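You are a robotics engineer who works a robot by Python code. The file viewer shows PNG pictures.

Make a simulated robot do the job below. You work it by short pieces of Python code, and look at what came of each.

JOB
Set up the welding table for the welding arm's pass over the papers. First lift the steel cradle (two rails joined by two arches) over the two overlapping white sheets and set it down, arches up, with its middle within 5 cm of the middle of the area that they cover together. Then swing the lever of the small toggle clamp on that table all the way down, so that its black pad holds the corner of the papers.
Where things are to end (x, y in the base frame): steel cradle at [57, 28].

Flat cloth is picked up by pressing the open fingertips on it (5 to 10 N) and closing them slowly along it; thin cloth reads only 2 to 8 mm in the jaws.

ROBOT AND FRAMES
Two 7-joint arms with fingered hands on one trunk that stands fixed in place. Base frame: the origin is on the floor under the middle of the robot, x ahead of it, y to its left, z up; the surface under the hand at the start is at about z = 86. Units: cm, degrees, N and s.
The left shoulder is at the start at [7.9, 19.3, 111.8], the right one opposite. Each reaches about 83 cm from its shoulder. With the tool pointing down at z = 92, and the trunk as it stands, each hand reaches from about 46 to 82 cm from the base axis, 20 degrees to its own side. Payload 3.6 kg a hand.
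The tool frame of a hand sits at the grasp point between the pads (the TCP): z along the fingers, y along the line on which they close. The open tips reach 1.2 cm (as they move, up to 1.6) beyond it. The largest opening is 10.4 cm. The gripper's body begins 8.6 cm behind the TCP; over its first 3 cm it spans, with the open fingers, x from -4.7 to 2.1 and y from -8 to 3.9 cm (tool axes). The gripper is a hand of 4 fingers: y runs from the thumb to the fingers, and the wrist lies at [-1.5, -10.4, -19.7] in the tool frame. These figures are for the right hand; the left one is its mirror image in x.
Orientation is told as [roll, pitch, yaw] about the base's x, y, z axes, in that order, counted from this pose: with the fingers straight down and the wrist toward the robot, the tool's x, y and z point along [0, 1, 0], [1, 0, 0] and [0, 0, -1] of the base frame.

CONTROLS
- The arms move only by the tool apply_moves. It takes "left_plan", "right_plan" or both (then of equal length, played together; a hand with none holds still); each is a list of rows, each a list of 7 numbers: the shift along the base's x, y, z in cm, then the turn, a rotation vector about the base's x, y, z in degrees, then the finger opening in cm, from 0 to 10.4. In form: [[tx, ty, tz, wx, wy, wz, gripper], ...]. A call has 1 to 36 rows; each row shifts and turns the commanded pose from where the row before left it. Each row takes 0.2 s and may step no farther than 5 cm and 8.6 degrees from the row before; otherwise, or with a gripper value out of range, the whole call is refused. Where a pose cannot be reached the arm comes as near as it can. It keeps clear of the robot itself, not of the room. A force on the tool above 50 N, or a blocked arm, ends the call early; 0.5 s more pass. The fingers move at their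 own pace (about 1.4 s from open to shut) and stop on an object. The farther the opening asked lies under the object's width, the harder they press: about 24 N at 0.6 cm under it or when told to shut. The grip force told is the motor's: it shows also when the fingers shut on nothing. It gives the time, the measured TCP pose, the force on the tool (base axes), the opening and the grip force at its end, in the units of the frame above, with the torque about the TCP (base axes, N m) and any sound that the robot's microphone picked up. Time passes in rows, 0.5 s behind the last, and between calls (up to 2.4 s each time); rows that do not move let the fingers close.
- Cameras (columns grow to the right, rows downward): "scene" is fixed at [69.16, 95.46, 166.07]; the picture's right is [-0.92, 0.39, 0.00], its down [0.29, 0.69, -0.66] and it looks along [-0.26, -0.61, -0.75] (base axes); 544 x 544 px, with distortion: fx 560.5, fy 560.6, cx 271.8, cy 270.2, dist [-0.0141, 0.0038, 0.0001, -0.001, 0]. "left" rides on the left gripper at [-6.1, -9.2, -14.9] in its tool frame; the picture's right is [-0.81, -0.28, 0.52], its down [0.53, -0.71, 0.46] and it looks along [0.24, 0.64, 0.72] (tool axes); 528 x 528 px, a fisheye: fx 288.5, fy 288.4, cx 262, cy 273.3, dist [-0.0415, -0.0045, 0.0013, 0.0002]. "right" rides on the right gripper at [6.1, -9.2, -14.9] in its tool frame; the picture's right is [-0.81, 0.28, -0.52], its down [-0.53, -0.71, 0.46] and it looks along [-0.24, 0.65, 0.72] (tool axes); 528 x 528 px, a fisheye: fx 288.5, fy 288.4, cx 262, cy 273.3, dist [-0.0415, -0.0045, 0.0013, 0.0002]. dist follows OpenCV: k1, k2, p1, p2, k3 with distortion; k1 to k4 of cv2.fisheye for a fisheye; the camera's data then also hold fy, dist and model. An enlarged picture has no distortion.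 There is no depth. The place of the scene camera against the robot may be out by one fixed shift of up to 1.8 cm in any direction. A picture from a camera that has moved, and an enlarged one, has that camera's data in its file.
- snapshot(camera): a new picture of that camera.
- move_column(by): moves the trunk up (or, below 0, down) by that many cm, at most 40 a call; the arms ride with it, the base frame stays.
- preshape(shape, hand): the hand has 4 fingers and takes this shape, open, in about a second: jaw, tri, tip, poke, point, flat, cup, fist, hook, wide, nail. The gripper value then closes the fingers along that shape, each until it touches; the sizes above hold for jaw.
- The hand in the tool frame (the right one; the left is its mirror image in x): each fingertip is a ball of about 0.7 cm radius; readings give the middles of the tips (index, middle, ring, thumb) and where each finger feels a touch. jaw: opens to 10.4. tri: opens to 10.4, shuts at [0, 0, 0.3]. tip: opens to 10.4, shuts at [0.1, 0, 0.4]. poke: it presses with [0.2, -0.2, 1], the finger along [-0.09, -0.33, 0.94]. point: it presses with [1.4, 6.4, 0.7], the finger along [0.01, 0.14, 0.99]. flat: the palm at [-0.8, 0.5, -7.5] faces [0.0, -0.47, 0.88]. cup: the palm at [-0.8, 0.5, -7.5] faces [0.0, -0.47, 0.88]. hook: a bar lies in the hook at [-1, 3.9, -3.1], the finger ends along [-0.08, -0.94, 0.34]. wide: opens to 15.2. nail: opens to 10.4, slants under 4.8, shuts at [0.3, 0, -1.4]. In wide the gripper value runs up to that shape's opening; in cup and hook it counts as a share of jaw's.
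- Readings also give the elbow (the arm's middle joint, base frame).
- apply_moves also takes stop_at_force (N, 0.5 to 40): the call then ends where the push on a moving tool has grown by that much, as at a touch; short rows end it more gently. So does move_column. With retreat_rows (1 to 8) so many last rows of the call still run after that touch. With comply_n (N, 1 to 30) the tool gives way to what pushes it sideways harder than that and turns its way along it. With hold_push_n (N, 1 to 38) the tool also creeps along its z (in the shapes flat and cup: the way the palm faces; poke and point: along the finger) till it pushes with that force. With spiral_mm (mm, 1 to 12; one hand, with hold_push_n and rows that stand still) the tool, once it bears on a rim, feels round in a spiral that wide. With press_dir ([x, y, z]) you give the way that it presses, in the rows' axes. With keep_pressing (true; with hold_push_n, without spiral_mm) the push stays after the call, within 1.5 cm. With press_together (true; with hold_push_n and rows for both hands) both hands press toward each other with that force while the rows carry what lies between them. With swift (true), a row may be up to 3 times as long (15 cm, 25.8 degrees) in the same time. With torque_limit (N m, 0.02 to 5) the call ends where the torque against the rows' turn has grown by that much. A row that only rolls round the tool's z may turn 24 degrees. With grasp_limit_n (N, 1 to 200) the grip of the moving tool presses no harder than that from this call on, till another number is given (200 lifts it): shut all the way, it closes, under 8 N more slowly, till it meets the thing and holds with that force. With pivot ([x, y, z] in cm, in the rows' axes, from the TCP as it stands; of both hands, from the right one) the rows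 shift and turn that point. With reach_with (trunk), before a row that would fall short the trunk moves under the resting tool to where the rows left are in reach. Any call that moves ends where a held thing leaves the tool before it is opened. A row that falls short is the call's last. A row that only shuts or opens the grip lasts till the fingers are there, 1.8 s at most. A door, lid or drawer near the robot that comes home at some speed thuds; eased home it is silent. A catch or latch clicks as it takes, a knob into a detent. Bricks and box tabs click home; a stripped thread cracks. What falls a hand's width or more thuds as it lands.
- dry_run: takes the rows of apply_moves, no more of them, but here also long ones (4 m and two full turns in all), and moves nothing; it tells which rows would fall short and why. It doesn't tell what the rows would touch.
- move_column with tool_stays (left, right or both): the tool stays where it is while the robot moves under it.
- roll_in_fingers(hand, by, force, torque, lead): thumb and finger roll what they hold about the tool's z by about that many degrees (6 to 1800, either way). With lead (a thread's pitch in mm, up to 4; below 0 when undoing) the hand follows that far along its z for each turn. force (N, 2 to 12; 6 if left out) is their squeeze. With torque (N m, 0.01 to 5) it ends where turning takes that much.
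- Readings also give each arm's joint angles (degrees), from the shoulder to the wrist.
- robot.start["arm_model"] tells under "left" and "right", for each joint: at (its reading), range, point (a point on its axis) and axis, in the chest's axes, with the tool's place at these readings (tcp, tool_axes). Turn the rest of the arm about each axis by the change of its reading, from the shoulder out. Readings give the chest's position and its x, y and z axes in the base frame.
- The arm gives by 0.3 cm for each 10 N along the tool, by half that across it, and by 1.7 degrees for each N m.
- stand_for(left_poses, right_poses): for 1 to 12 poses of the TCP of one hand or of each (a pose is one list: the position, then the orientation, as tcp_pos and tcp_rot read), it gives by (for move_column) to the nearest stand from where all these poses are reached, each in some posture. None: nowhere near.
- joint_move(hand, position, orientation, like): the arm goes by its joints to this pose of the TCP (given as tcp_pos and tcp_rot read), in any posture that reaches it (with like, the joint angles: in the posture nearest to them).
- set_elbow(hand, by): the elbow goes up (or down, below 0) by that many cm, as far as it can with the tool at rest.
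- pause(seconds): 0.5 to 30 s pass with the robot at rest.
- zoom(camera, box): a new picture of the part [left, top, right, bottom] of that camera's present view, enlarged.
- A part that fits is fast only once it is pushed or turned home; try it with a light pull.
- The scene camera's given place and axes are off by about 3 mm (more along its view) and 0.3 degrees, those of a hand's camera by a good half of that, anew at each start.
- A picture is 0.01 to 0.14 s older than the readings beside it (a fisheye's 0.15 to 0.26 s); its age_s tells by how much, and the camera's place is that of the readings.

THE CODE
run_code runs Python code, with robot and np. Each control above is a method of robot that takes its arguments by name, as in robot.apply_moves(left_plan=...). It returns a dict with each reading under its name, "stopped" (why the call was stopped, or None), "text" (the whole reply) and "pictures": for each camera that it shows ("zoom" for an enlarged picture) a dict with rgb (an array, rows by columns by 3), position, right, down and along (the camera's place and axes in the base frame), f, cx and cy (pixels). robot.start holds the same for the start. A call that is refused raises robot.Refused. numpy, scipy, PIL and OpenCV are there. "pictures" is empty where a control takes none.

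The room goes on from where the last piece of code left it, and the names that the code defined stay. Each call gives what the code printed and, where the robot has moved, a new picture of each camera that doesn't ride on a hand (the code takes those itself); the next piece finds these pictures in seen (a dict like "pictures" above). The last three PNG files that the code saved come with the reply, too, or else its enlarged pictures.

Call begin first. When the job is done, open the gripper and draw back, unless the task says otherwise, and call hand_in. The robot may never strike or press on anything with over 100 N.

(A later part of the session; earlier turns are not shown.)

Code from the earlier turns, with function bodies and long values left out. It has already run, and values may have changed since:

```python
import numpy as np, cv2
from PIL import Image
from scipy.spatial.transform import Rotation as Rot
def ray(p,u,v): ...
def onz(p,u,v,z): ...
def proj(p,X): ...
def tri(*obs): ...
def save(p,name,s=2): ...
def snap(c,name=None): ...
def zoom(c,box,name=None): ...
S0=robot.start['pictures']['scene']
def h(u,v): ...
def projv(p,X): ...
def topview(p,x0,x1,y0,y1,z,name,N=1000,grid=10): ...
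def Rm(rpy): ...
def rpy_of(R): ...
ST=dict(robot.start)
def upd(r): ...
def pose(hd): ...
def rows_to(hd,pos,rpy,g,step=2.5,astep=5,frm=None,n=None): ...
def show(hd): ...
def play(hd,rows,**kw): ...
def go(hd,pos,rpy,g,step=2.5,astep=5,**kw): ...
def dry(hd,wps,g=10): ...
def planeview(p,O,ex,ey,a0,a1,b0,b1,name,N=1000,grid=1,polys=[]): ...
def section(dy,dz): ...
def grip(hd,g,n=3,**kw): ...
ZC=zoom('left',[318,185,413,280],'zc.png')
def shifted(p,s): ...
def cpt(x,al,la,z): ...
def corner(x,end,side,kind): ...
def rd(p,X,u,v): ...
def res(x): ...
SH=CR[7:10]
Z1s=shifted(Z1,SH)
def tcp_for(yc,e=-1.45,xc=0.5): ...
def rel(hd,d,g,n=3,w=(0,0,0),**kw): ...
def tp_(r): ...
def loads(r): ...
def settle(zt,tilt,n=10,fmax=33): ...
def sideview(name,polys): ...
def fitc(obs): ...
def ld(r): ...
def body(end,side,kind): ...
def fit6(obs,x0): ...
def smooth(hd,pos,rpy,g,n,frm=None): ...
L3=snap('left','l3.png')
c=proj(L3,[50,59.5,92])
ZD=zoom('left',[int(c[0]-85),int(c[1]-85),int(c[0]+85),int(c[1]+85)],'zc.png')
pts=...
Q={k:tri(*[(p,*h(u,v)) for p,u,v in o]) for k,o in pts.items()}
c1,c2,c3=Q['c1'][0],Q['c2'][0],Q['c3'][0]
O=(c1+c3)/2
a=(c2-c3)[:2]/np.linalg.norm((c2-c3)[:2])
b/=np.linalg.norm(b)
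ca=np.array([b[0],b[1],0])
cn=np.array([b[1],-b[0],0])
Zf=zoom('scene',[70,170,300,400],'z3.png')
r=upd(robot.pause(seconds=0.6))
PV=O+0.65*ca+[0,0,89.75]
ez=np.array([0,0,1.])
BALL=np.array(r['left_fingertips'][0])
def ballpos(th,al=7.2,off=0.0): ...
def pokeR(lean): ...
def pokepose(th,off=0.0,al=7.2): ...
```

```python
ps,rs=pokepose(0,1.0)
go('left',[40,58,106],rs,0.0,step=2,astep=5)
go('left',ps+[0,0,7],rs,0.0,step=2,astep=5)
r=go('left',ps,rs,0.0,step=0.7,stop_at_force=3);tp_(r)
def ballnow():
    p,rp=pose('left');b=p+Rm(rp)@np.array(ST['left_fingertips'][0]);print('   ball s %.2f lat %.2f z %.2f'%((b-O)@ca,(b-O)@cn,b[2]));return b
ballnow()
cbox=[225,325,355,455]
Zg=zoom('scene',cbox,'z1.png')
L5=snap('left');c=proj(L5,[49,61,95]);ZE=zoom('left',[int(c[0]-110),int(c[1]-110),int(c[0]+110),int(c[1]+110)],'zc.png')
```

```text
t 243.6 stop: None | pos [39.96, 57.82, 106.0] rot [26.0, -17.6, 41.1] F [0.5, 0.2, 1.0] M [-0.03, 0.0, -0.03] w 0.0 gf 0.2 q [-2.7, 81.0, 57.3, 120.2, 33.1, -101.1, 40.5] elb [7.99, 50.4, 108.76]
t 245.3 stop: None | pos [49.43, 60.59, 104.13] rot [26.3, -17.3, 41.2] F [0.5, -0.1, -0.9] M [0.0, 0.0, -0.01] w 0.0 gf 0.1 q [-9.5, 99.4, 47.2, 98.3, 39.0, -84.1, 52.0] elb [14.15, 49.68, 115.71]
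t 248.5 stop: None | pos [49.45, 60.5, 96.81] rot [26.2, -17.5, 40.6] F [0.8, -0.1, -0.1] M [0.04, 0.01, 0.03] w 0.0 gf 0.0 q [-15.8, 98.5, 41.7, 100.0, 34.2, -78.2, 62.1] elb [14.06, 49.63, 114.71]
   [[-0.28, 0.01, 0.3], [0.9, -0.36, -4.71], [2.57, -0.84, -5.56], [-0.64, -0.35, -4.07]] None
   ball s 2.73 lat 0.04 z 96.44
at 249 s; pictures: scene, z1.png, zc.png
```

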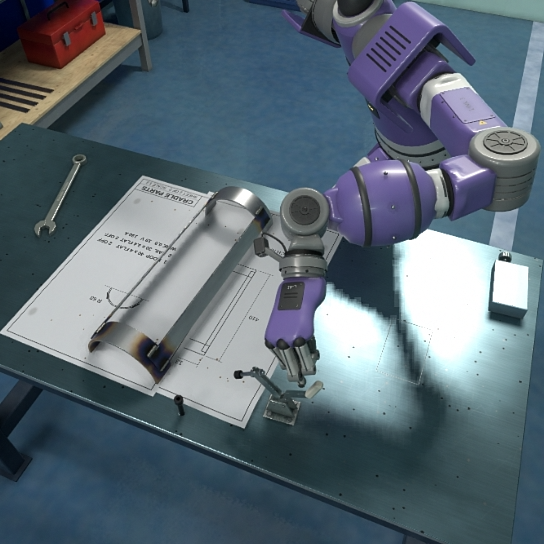

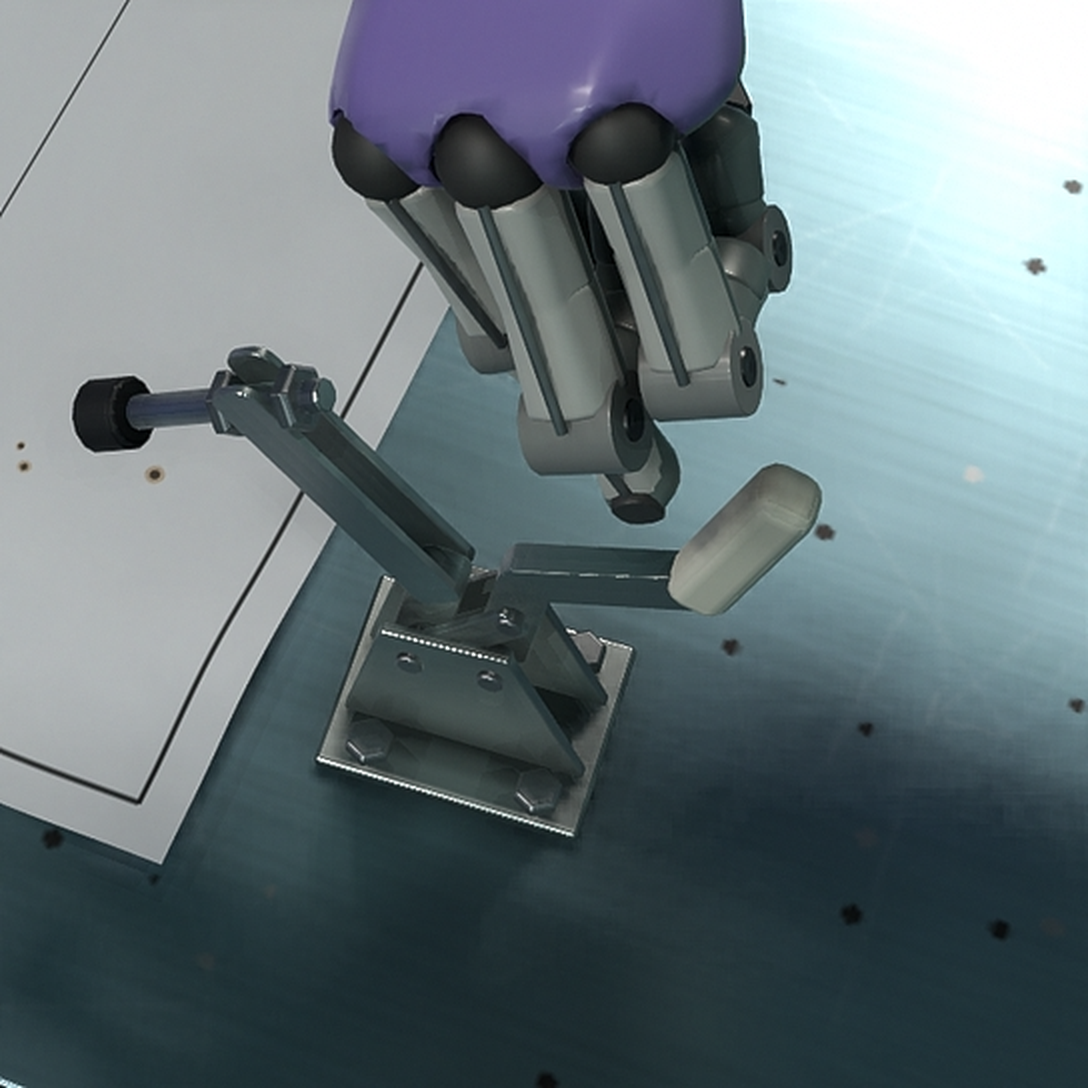

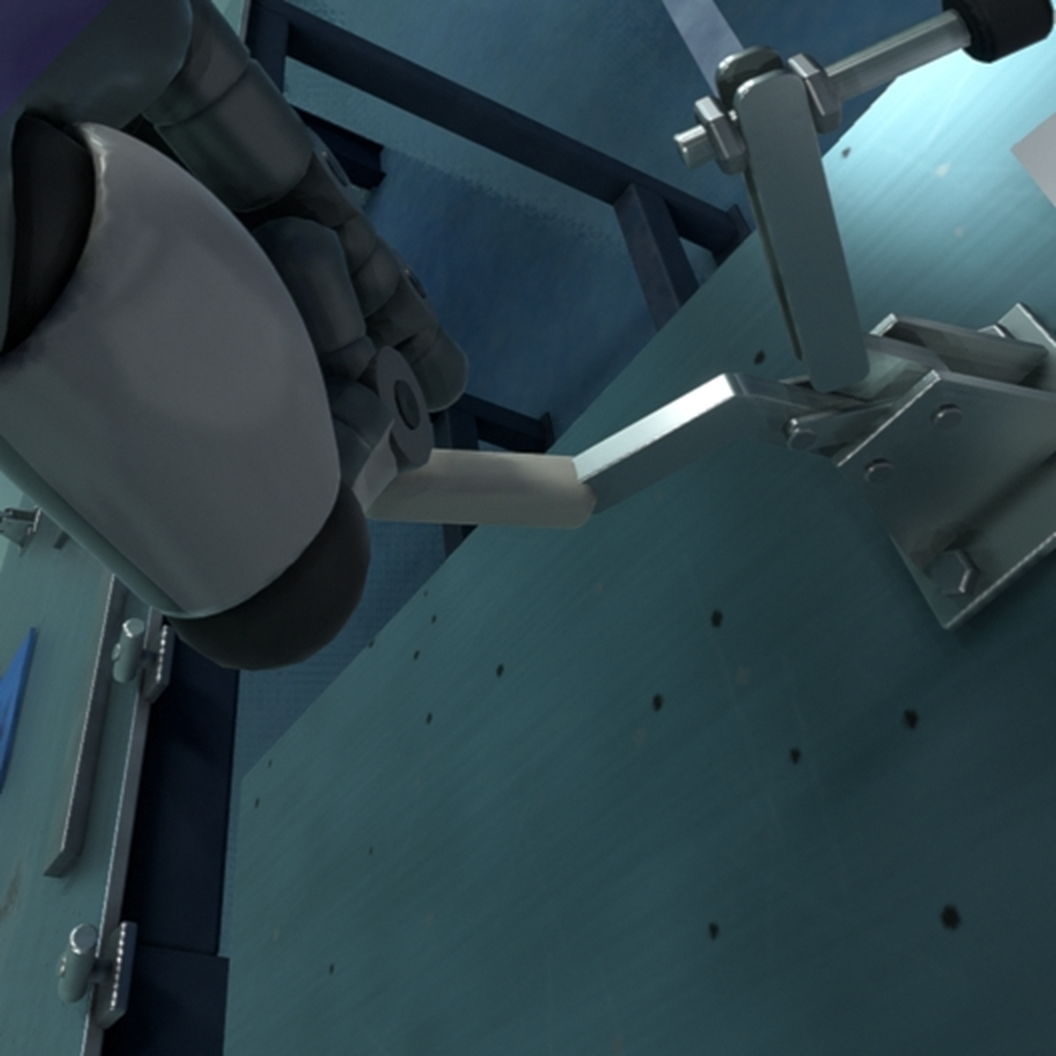

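```python
b,e=tri((shifted(Zg,SH),*h(640,483)),(ZE,*h(438,381)));print(b,e,(b-O)@ca,(b-O)@cn)
def swing(th0,th1,dth=2.5,al=7.2,**kw):
    f=pose('left');rows=[]
    for t in np.arange(th0,th1+1e-6,dth):
        q=pokepose(t,0,al);rows+=rows_to('left',q[0],q[1],0.0,step=0.5,frm=f);f=q
    r=play('left',rows,**kw);tp_(r);ballnow();F=np.array(r['left_contact_force']);print('   F along %.1f lat %.1f z %.1f'%(F@ca,F@cn,F[2]))
    for k in r:
        if 'sound' in k or 'hear' in k: print(k,r[k])
    return r
if abs((b-O)@cn)<0.3:
    r=swing(0,30,stop_at_force=10)
    Zg=zoom('scene',cbox,'z1.png')
    L5=snap('left');c=proj(L5,[49,61,91]);ZE=zoom('left',[int(c[0]-110),int(c[1]-110),int(c[0]+110),int(c[1]+110)],'zc.png')
```

```text
[49.69 60.66 96.47] [0.09, 0.09] 2.7925956142094663 0.2059362413419735
t 251.7 stop: None | pos [46.49, 63.07, 94.34] rot [14.2, -19.1, 44.8] F [-0.1, -0.4, 1.4] M [0.02, 0.0, -0.01] w 0.0 gf 0.0 q [-12.0, 83.8, 43.3, 102.6, 30.4, -70.6, 60.5] elb [8.46, 50.68, 109.41]
   [[-0.17, 0.17, 0.33], [0.9, -0.36, -4.71], [2.57, -0.84, -5.56], [-0.64, -0.35, -4.07]] [[0.09, -0.05, 0.81], None, None, None]
   ball s 6.68 lat 0.23 z 94.05
   F along -0.2 lat -0.4 z 1.4
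at 252 s; pictures: scene, z1.png, zc.png
```

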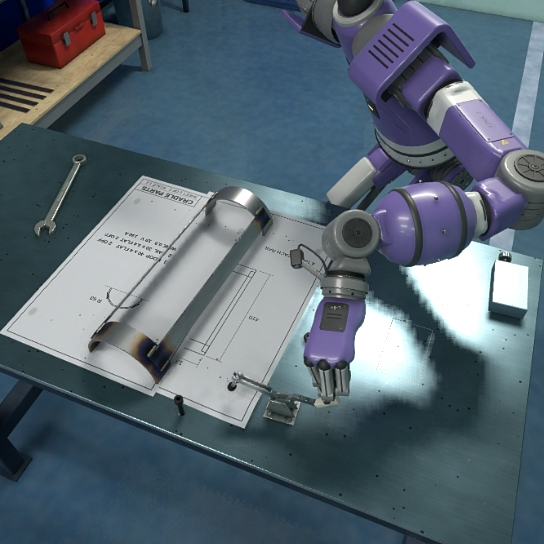

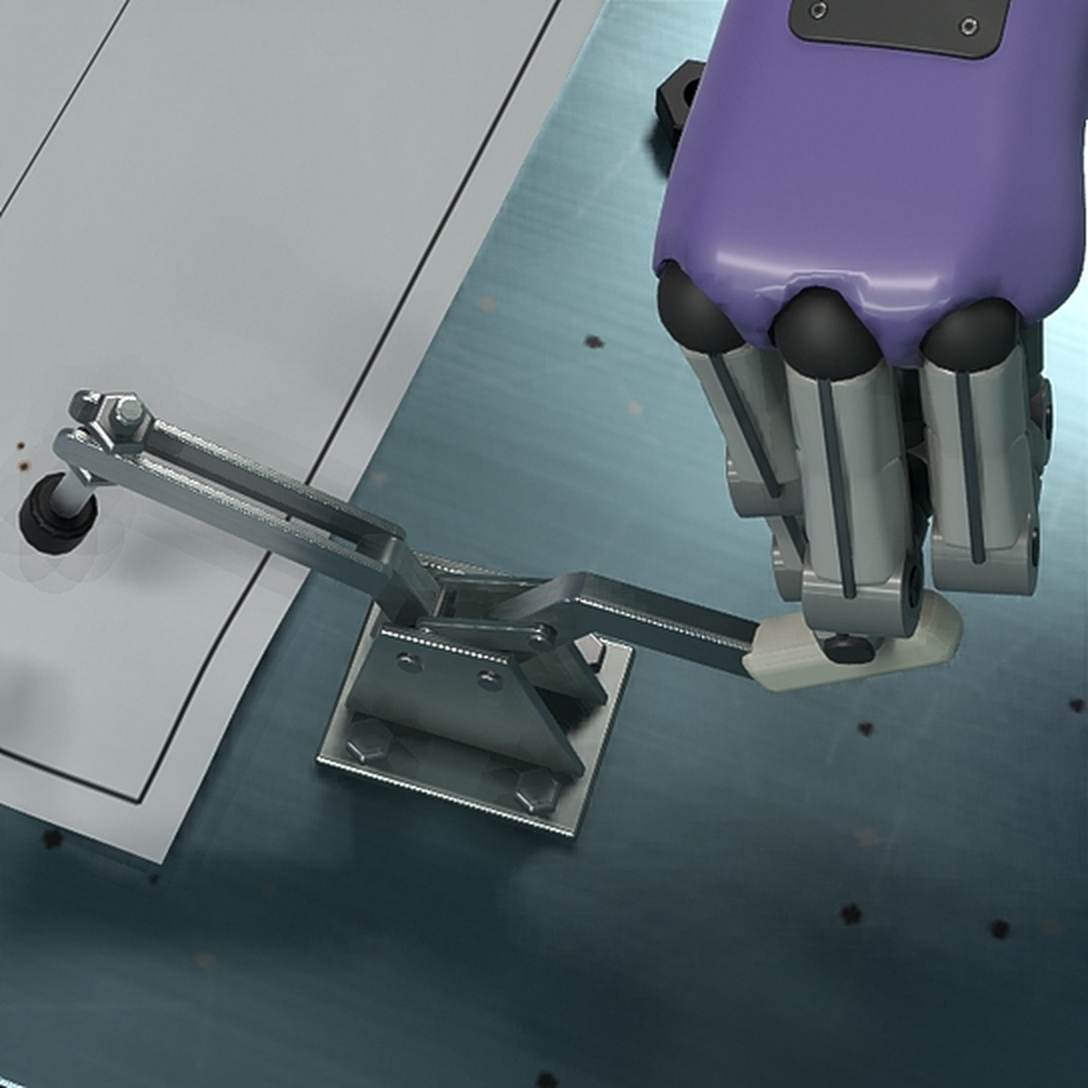

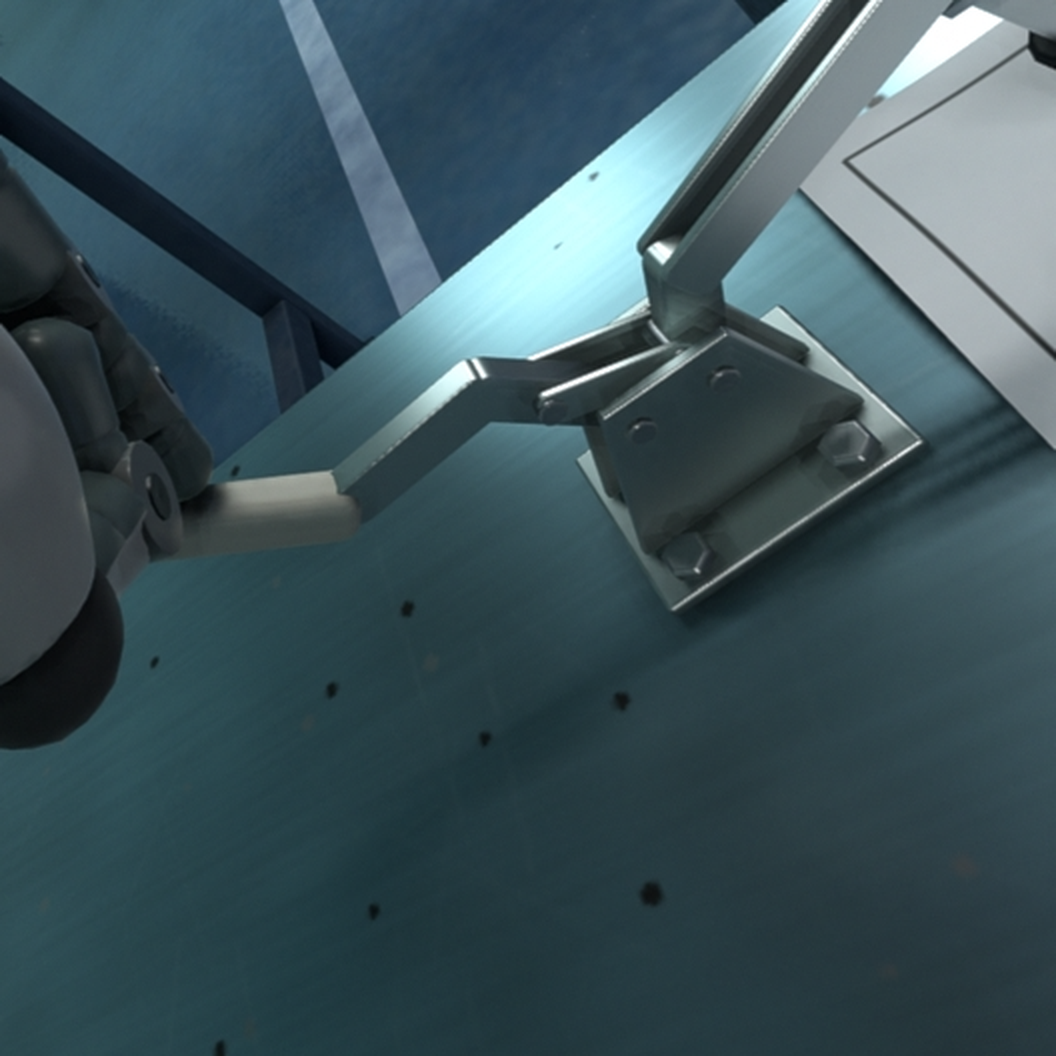

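```python
PV=PV-0.25*cn
r=swing(32.5,55,stop_at_force=10)
if not r['stopped']: r=swing(57.5,65,dth=1.25,stop_at_force=10)
Zg=zoom('scene',[215,325,355,465],'z1.png')
L5=snap('left');c=proj(L5,[50.5,58.5,89]);ZE=zoom('left',[int(c[0]-125),int(c[1]-125),int(c[0]+125),int(c[1]+125)],'zc.png')
```

```text
t 254.2 stop: None | pos [45.57, 63.71, 91.39] rot [4.1, -19.2, 47.9] F [0.8, 0.5, 1.8] M [0.01, 0.0, 0.01] w 0.0 gf 0.1 q [-12.1, 76.1, 43.2, 102.2, 29.7, -61.6, 62.9] elb [5.91, 50.08, 106.43]
   [[-0.17, 0.17, 0.33], [0.9, -0.36, -4.71], [2.57, -0.84, -5.56], [-0.64, -0.35, -4.07]] [[0.25, 0.03, 0.89], None, None, None]
   ball s 7.75 lat 0.12 z 91.12
   F along -0.3 lat 0.9 z 1.8
t 256.1 stop: None | pos [45.32, 63.64, 90.48] rot [-0.4, -19.4, 49.9] F [3.0, 1.9, 8.3] M [0.05, -0.05, -0.06] w 0.0 gf 0.1 q [-11.4, 73.6, 42.5, 102.0, 29.2, -58.4, 64.8] elb [4.38, 49.37, 105.81]
   [[-0.17, 0.17, 0.33], [0.9, -0.36, -4.71], [2.57, -0.84, -5.56], [-0.64, -0.35, -4.07]] [[0.04, 0.1, 0.79], None, None, None]
   ball s 7.88 lat -0.09 z 90.23
   F along -1.0 lat 3.4 z 8.3
at 256 s; pictures: scene, z1.png, zc.png
```

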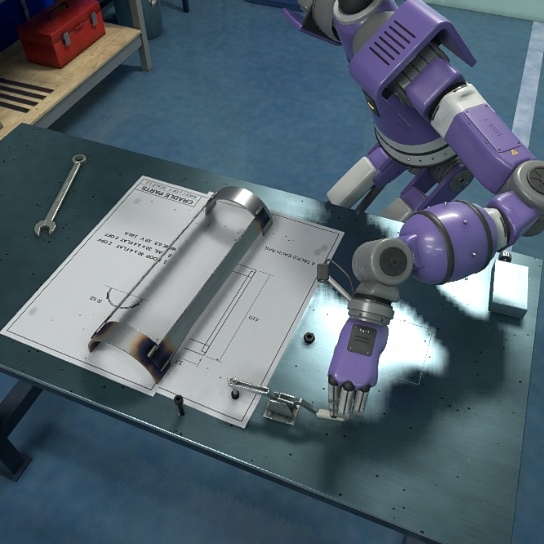

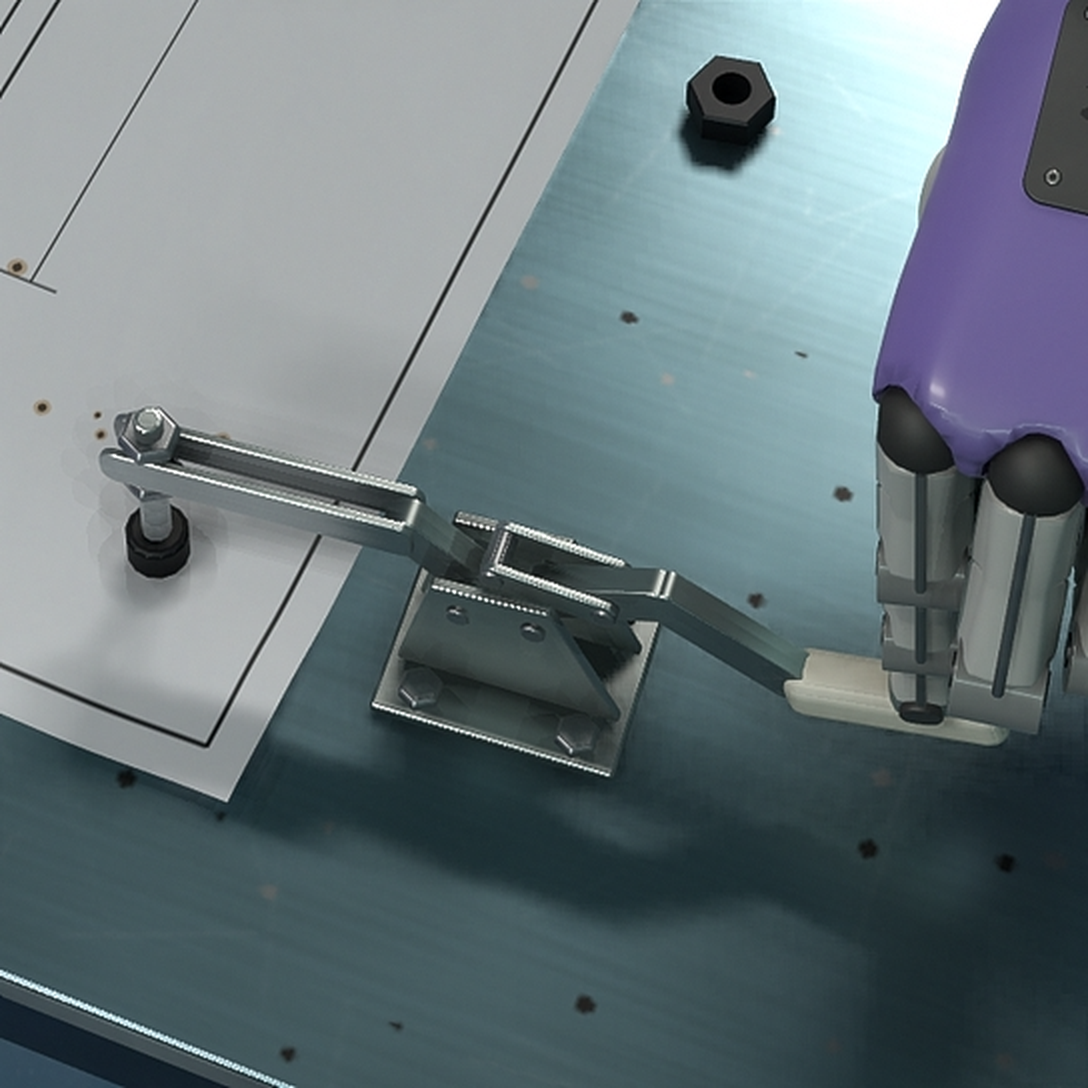

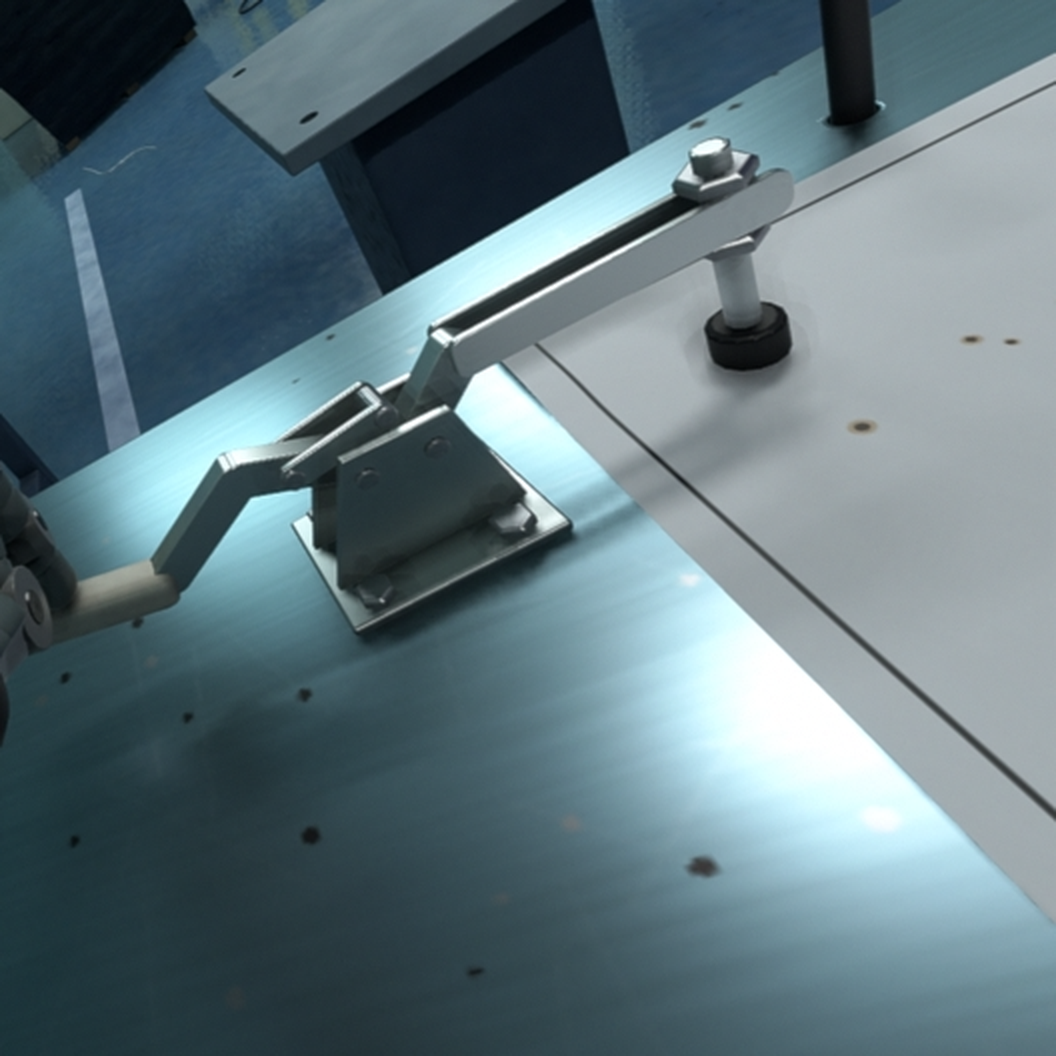

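```python
log=[]
for i in range(9):
    F=np.array(ST['left_contact_force'])
    r=upd(robot.apply_moves(left_plan=[list((np.array([0,0,-0.2])+0.012*(F@cn)*cn)/2)+[0,0,0,0.0]]*2+[[0,0,0,0,0,0,0.0]]*3))
    F=np.array(r['left_contact_force']);b=ballnow();print(i,r['stopped'],'F al %.1f lat %.1f z %.1f'%(F@ca,F@cn,F[2]),r.get('left_touch'),[l for l in r['text'].split('\n') if 'sound' in l or 'hear' in l or 'click' in l])
    if F[2]>24 or r['stopped']: break
Zg=zoom('scene',[215,325,355,465],'z1.png')
L5=snap('left');c=proj(L5,[50.5,58.5,89]);ZE=zoom('left',[int(c[0]-125),int(c[1]-125),int(c[0]+125),int(c[1]+125)],'zc.png')
```

```text
ball s 8.00 lat 0.02 z 90.03
0 None F al -1.4 lat 3.9 z 9.2 [[-0.02, -0.01, 0.83], None, None, None] []
   ball s 7.89 lat 0.01 z 89.90
1 None F al 0.5 lat 1.7 z 11.1 [[-0.11, 0.03, 0.79], None, None, None] []
   ball s 7.88 lat -0.04 z 89.70
2 None F al 1.3 lat 2.1 z 11.5 [[-0.02, -0.02, 0.69], None, None, None] []
   ball s 7.93 lat -0.08 z 89.61
3 None F al 0.2 lat 1.4 z 12.7 [[-0.1, -0.15, 0.67], None, None, None] []
   ball s 7.86 lat -0.41 z 88.72
4 None F al 0.3 lat -0.7 z -0.2 None []
   ball s 7.99 lat 0.09 z 88.61
5 None F al -0.7 lat 0.3 z -0.2 None []
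   ball s 7.91 lat 0.03 z 88.29
6 None F al 0.9 lat 1.3 z 0.9 [[-0.15, -0.22, 0.81], None, None, None] []
   ball s 7.96 lat 0.02 z 88.25
7 None F al 0.1 lat -1.3 z 3.8 [[-0.16, -0.06, 0.82], None, None, None] []
   ball s 7.93 lat -0.04 z 88.22
8 None F al 1.4 lat -0.1 z 5.8 [[-0.11, -0.03, 0.79], None, None, None] []
at 267 s; pictures: scene, z1.png, zc.png
```

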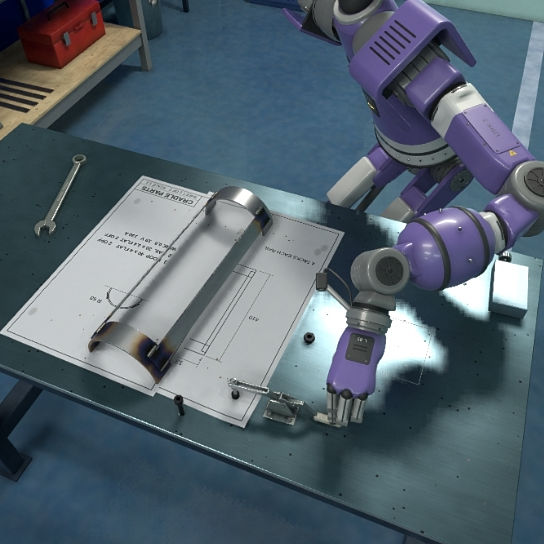

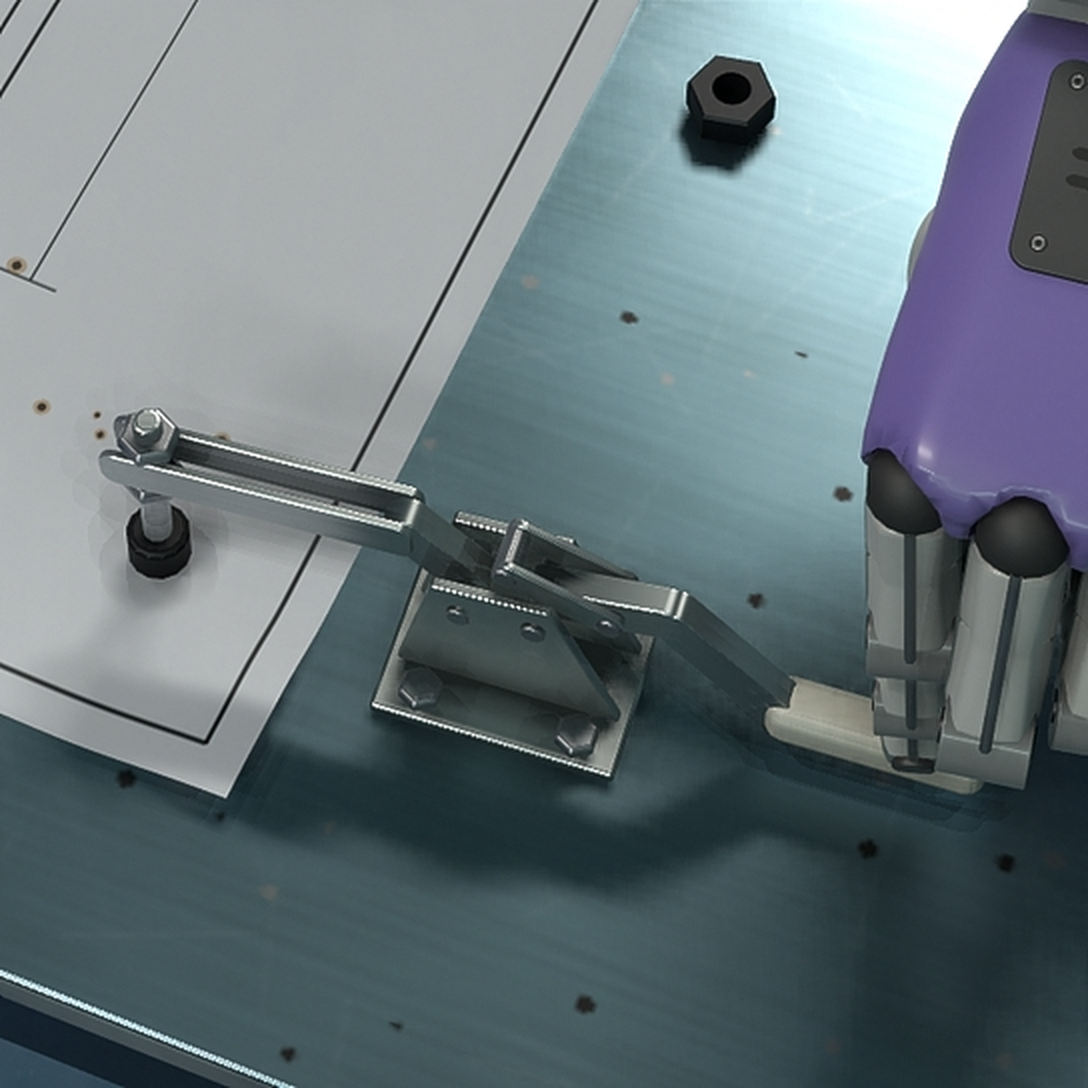

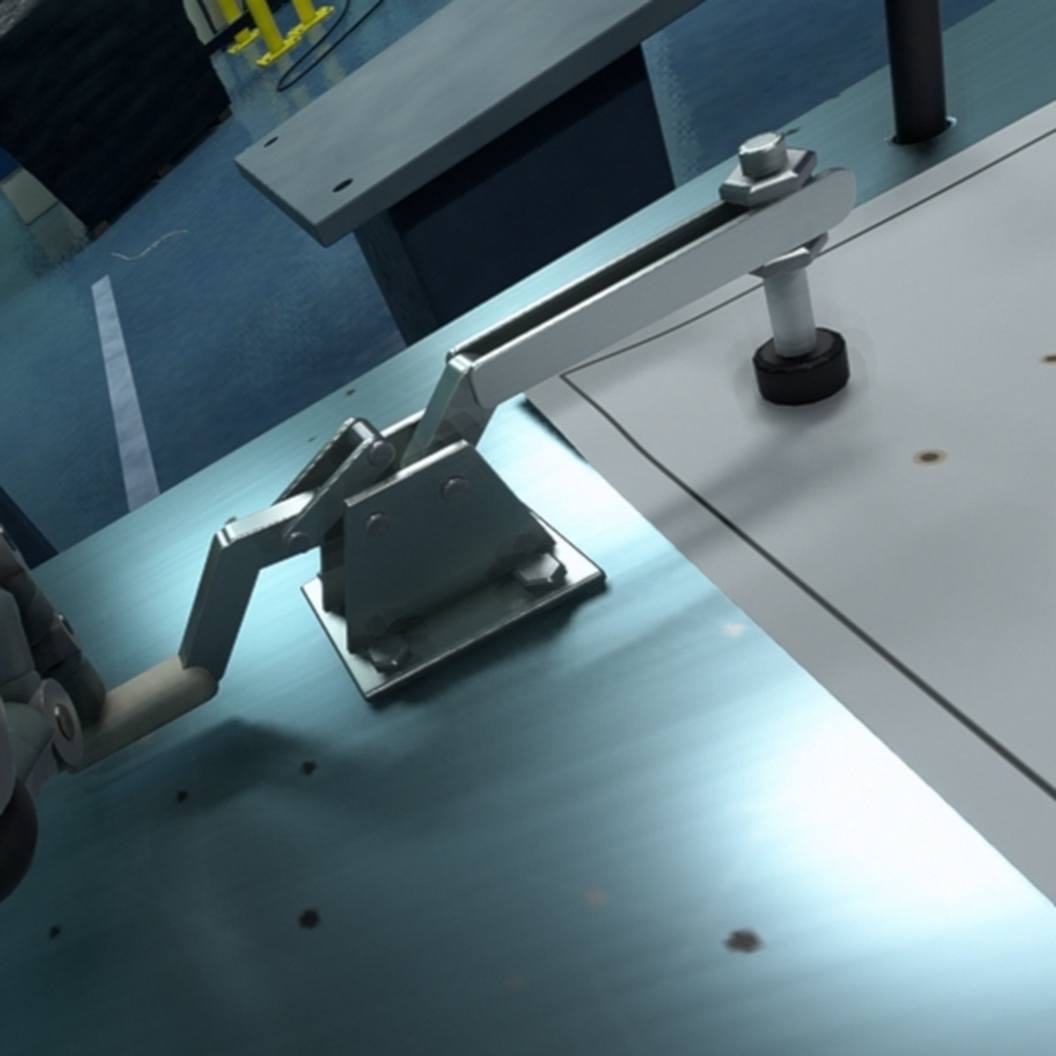

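```python
for i in range(3):
    r=upd(robot.apply_moves(left_plan=[[0,0,-0.1,0,0,0,0.0]]*2+[[0,0,0,0,0,0,0.0]]*3))
    F=np.array(r['left_contact_force']);b=ballnow();print(i,r['stopped'],F,r.get('left_touch'))
    if F[2]>12: break
r=rel('left',[0,0,3],0.0,n=6)
r=rel('left',[-2,-2,9],0.0,n=6)
go('left',[36,56,104],[0,-12,45],0.0,step=2)
upd(robot.pause(seconds=2))
L6=snap('left');c=proj(L6,[50,59,88.5]);ZF=zoom('left',[int(c[0]-80),int(c[1]-80),int(c[0]+80),int(c[1]+80)],'zc.png')
planeview(ZF,O,-ca,[0,0,1],-12,10,84,96,'pv1.png')
Zg=zoom('scene',[215,325,355,465],'z1.png')
```

```text
ball s 7.89 lat -0.11 z 88.23
0 None [1.3 1.9 7.7] [[-0.11, -0.08, 0.8], None, None, None]
   ball s 7.79 lat 0.05 z 88.30
1 None [ 0.9  9.3 12.3] [[-0.43, -0.27, 0.7], None, None, None]
t 270.9 stop: None | pos [45.37, 63.85, 90.78] rot [-0.3, -19.2, 50.0] F [0.3, 0.3, 0.6] M [0.02, 0.02, 0.0] w 0.0 gf 0.0 q [-10.3, 73.7, 42.5, 101.7, 30.2, -59.3, 63.6] elb [4.93, 50.06, 105.32]
  tips [[-0.22, -0.07, 0.24], [0.9, -0.36, -4.71], [2.57, -0.84, -5.56], [-0.64, -0.35, -4.07]] touch None
t 272.6 stop: None | pos [43.41, 61.9, 99.95] rot [-0.3, -19.3, 50.0] F [-0.1, 0.5, 0.3] M [0.04, 0.0, -0.01] w 0.0 gf 0.0 q [-7.8, 71.6, 57.4, 109.9, 37.5, -74.7, 52.3] elb [4.43, 49.49, 105.62]
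  tips [[-0.36, -0.14, 0.15], [0.9, -0.36, -4.71], [2.57, -0.84, -5.56], [-0.64, -0.35, -4.07]] touch None
t 274.1 stop: None | pos [36.0, 55.74, 103.79] rot [-0.1, -12.0, 44.5] F [0.9, -0.3, -0.6] M [0.02, -0.03, -0.01] w 0.0 gf 0.0 q [-7.0, 65.2, 74.3, 123.5, 51.7, -94.1, 41.6] elb [1.76, 48.91, 102.97]
at 276 s; pictures: scene, zc.png, pv1.png, z1.png
```

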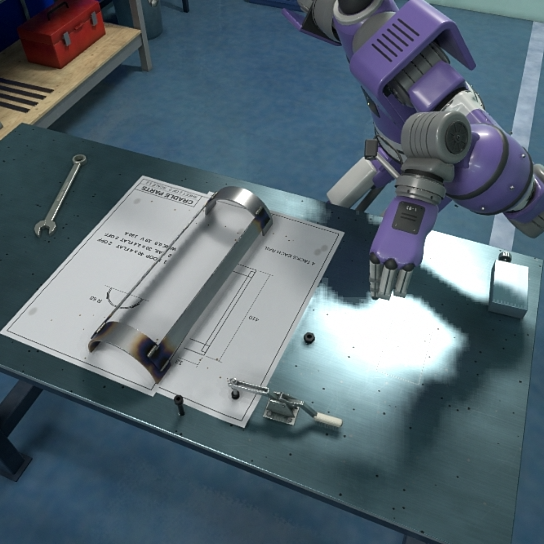

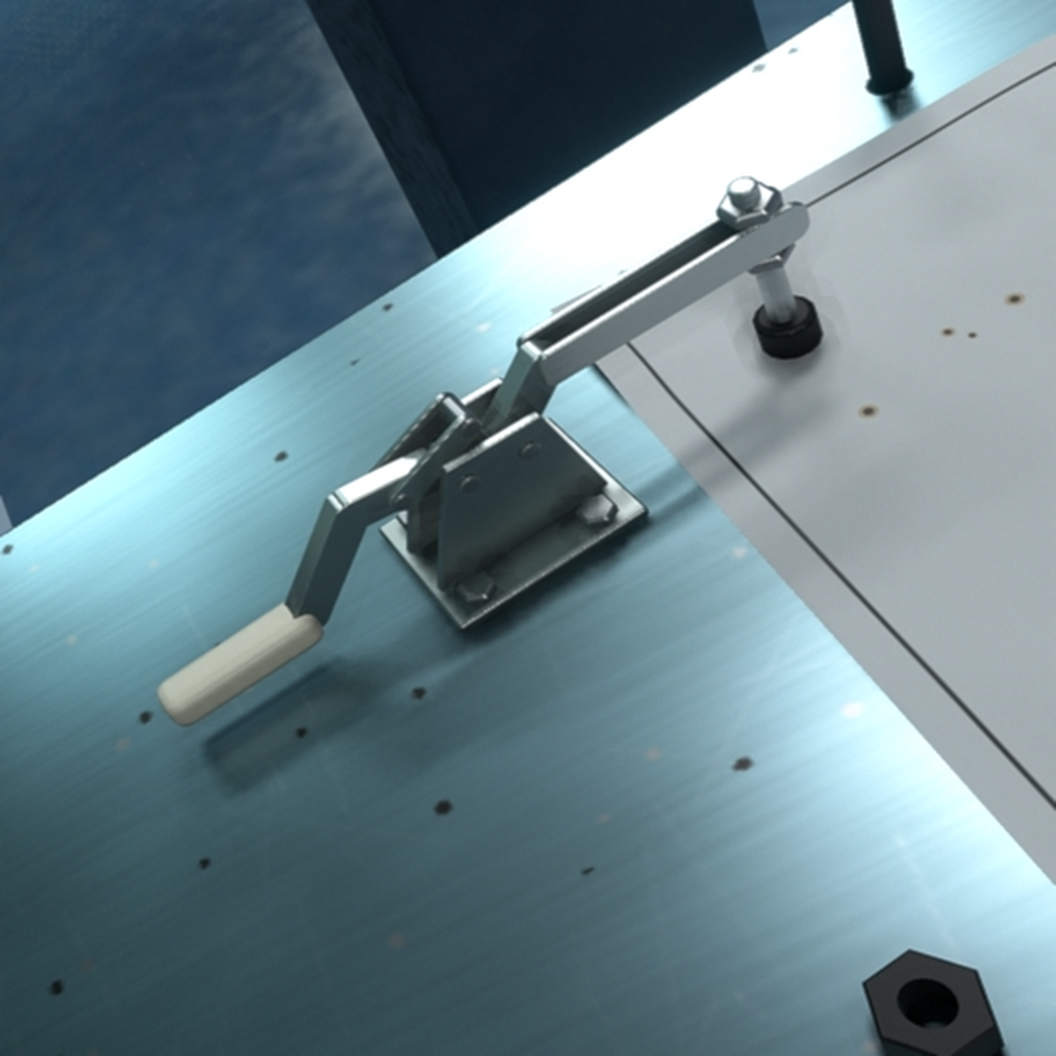

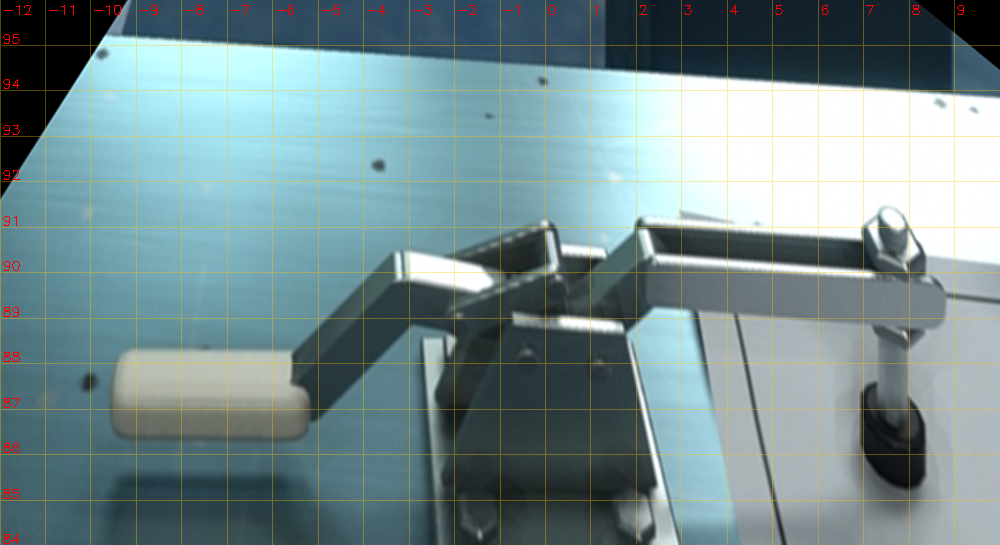

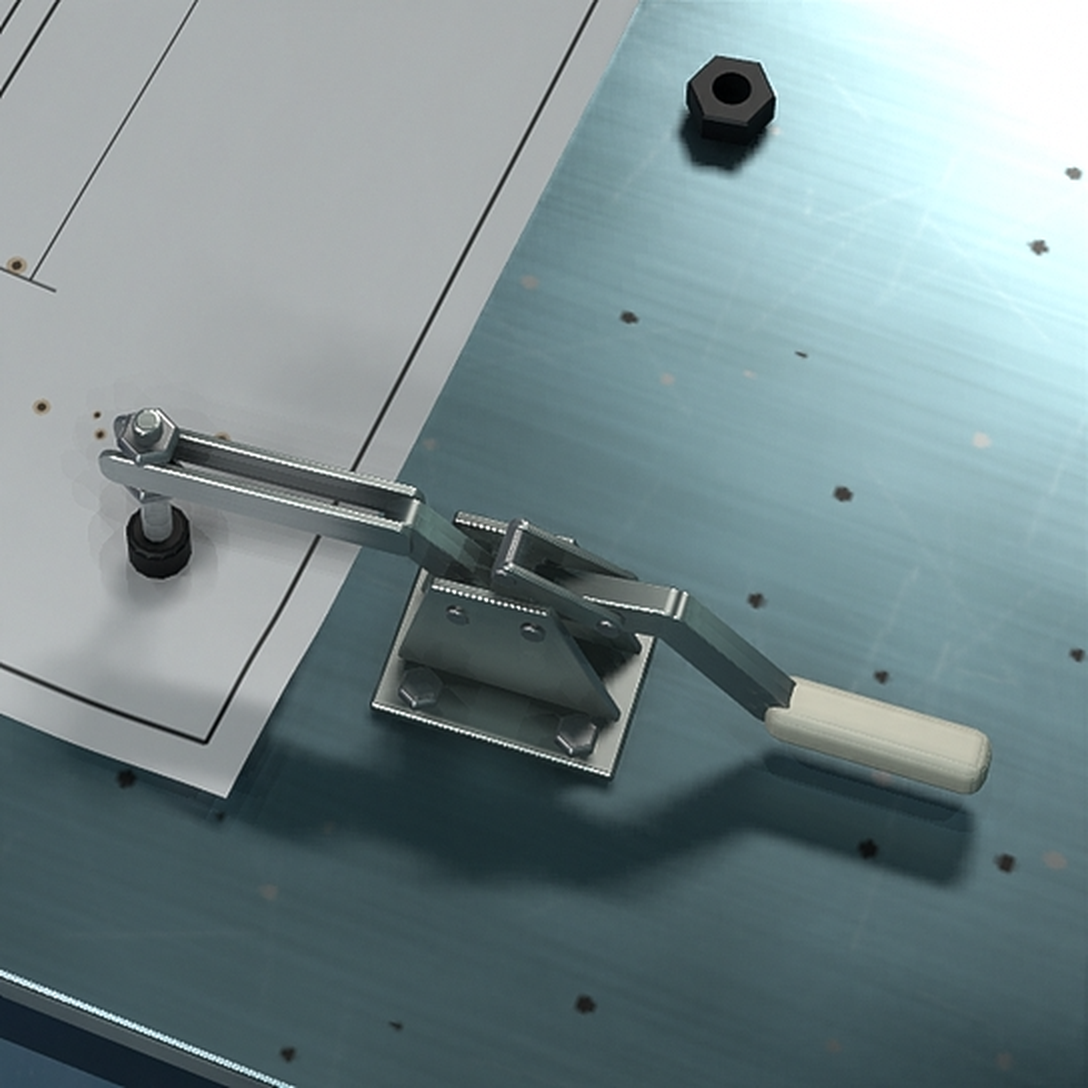

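```python
upd(robot.preshape(shape='jaw',hand='left'))
go('left',[30,45,113],[0,0,10],10.4,step=2)
S2=snap('scene')
Image.fromarray(np.hstack([S0['rgb'],S2['rgb']])).save('cmp.png')
Zh=zoom('scene',[70,170,300,400],'z3.png')
print(np.abs(Zh['rgb'].astype(int)-Zf['rgb'].astype(int)).mean())
S=shifted(S2,SH)
cs=[onz(S,*uv,86.2) for uv in[(142,176),(345,232),(244,428),(0,331)]];print(np.round(cs,1),np.mean(cs,0).round(1))
```

```text
t 279.1 stop: None | pos [30.05, 45.06, 113.12] rot [0.3, 0.0, 10.2] F [0.7, -0.2, 0.1] M [-0.02, 0.02, -0.01] w 9.89 gf 0.0 q [3.2, 76.1, 89.3, 120.8, 90.8, -115.2, 23.8] elb [5.69, 50.23, 107.89]
3.2308336937716264
[[57.6 -4.8 86.2]
 [24.6 28.  86.2]
 [58.2 59.1 86.2]
 [90.4 26.2 86.2]] [57.7 27.1 86.2]
at 279 s; pictures: scene, cmp.png, z3.png
```

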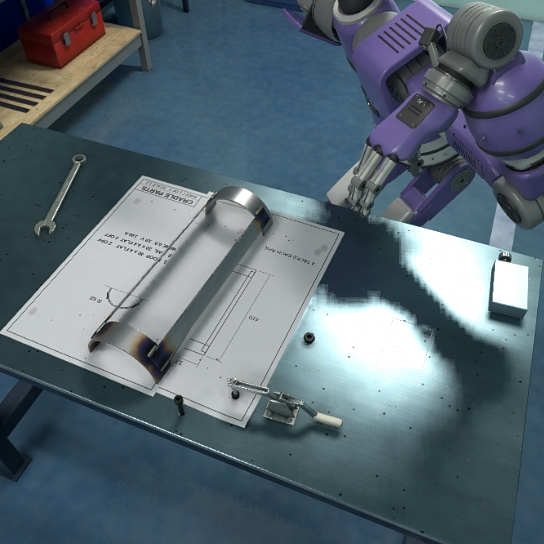

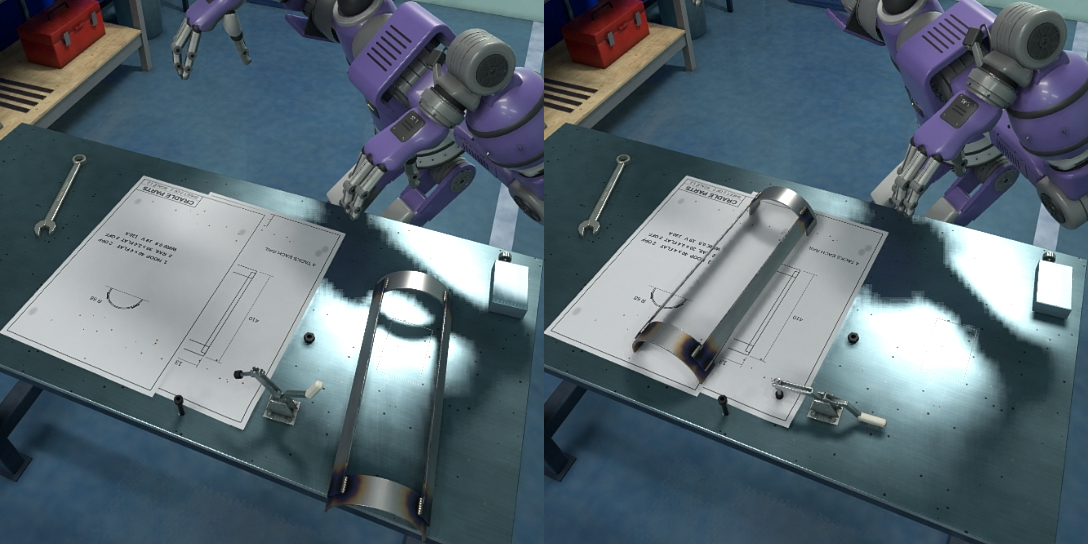

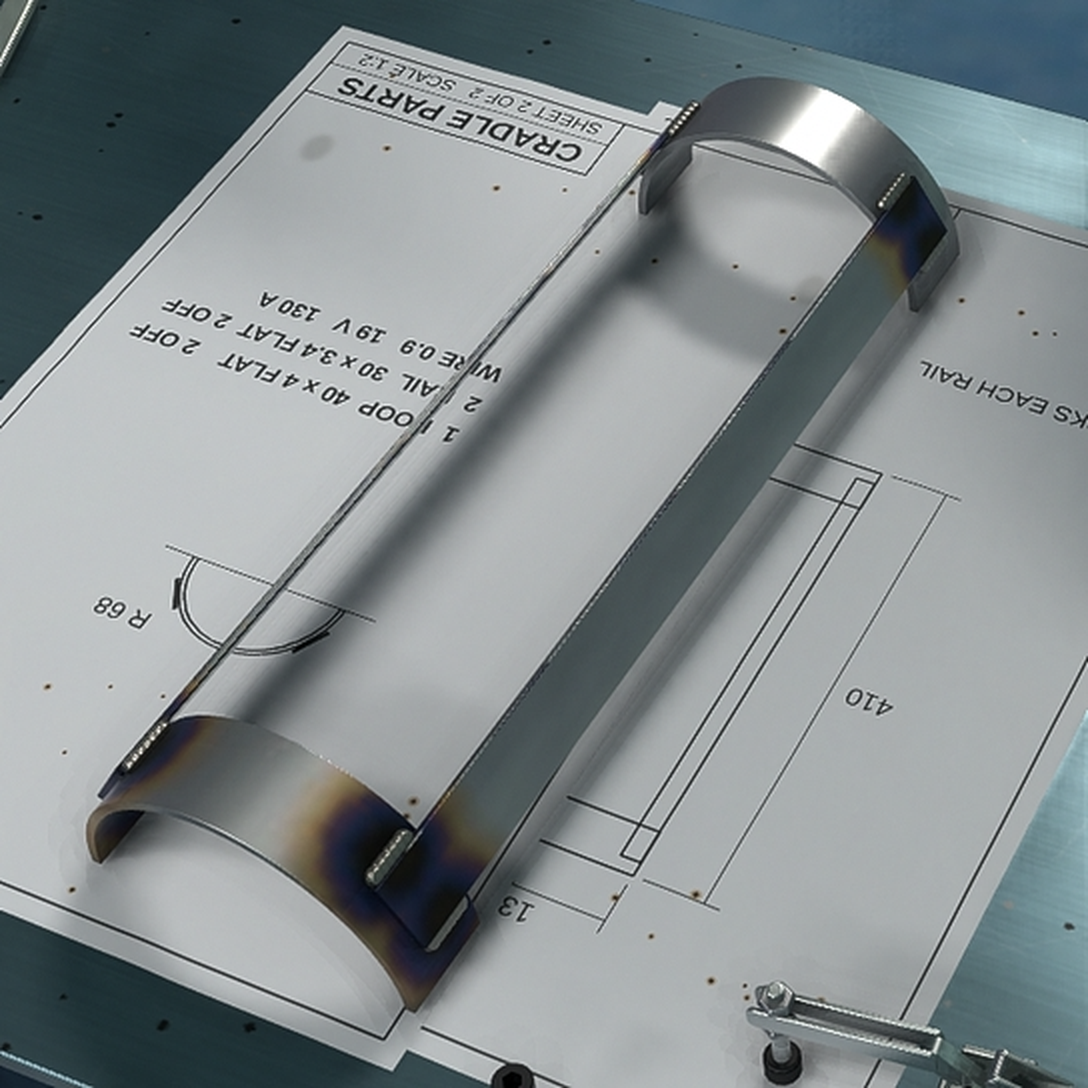

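Request:
hand_in()

```text
Handed in.
```

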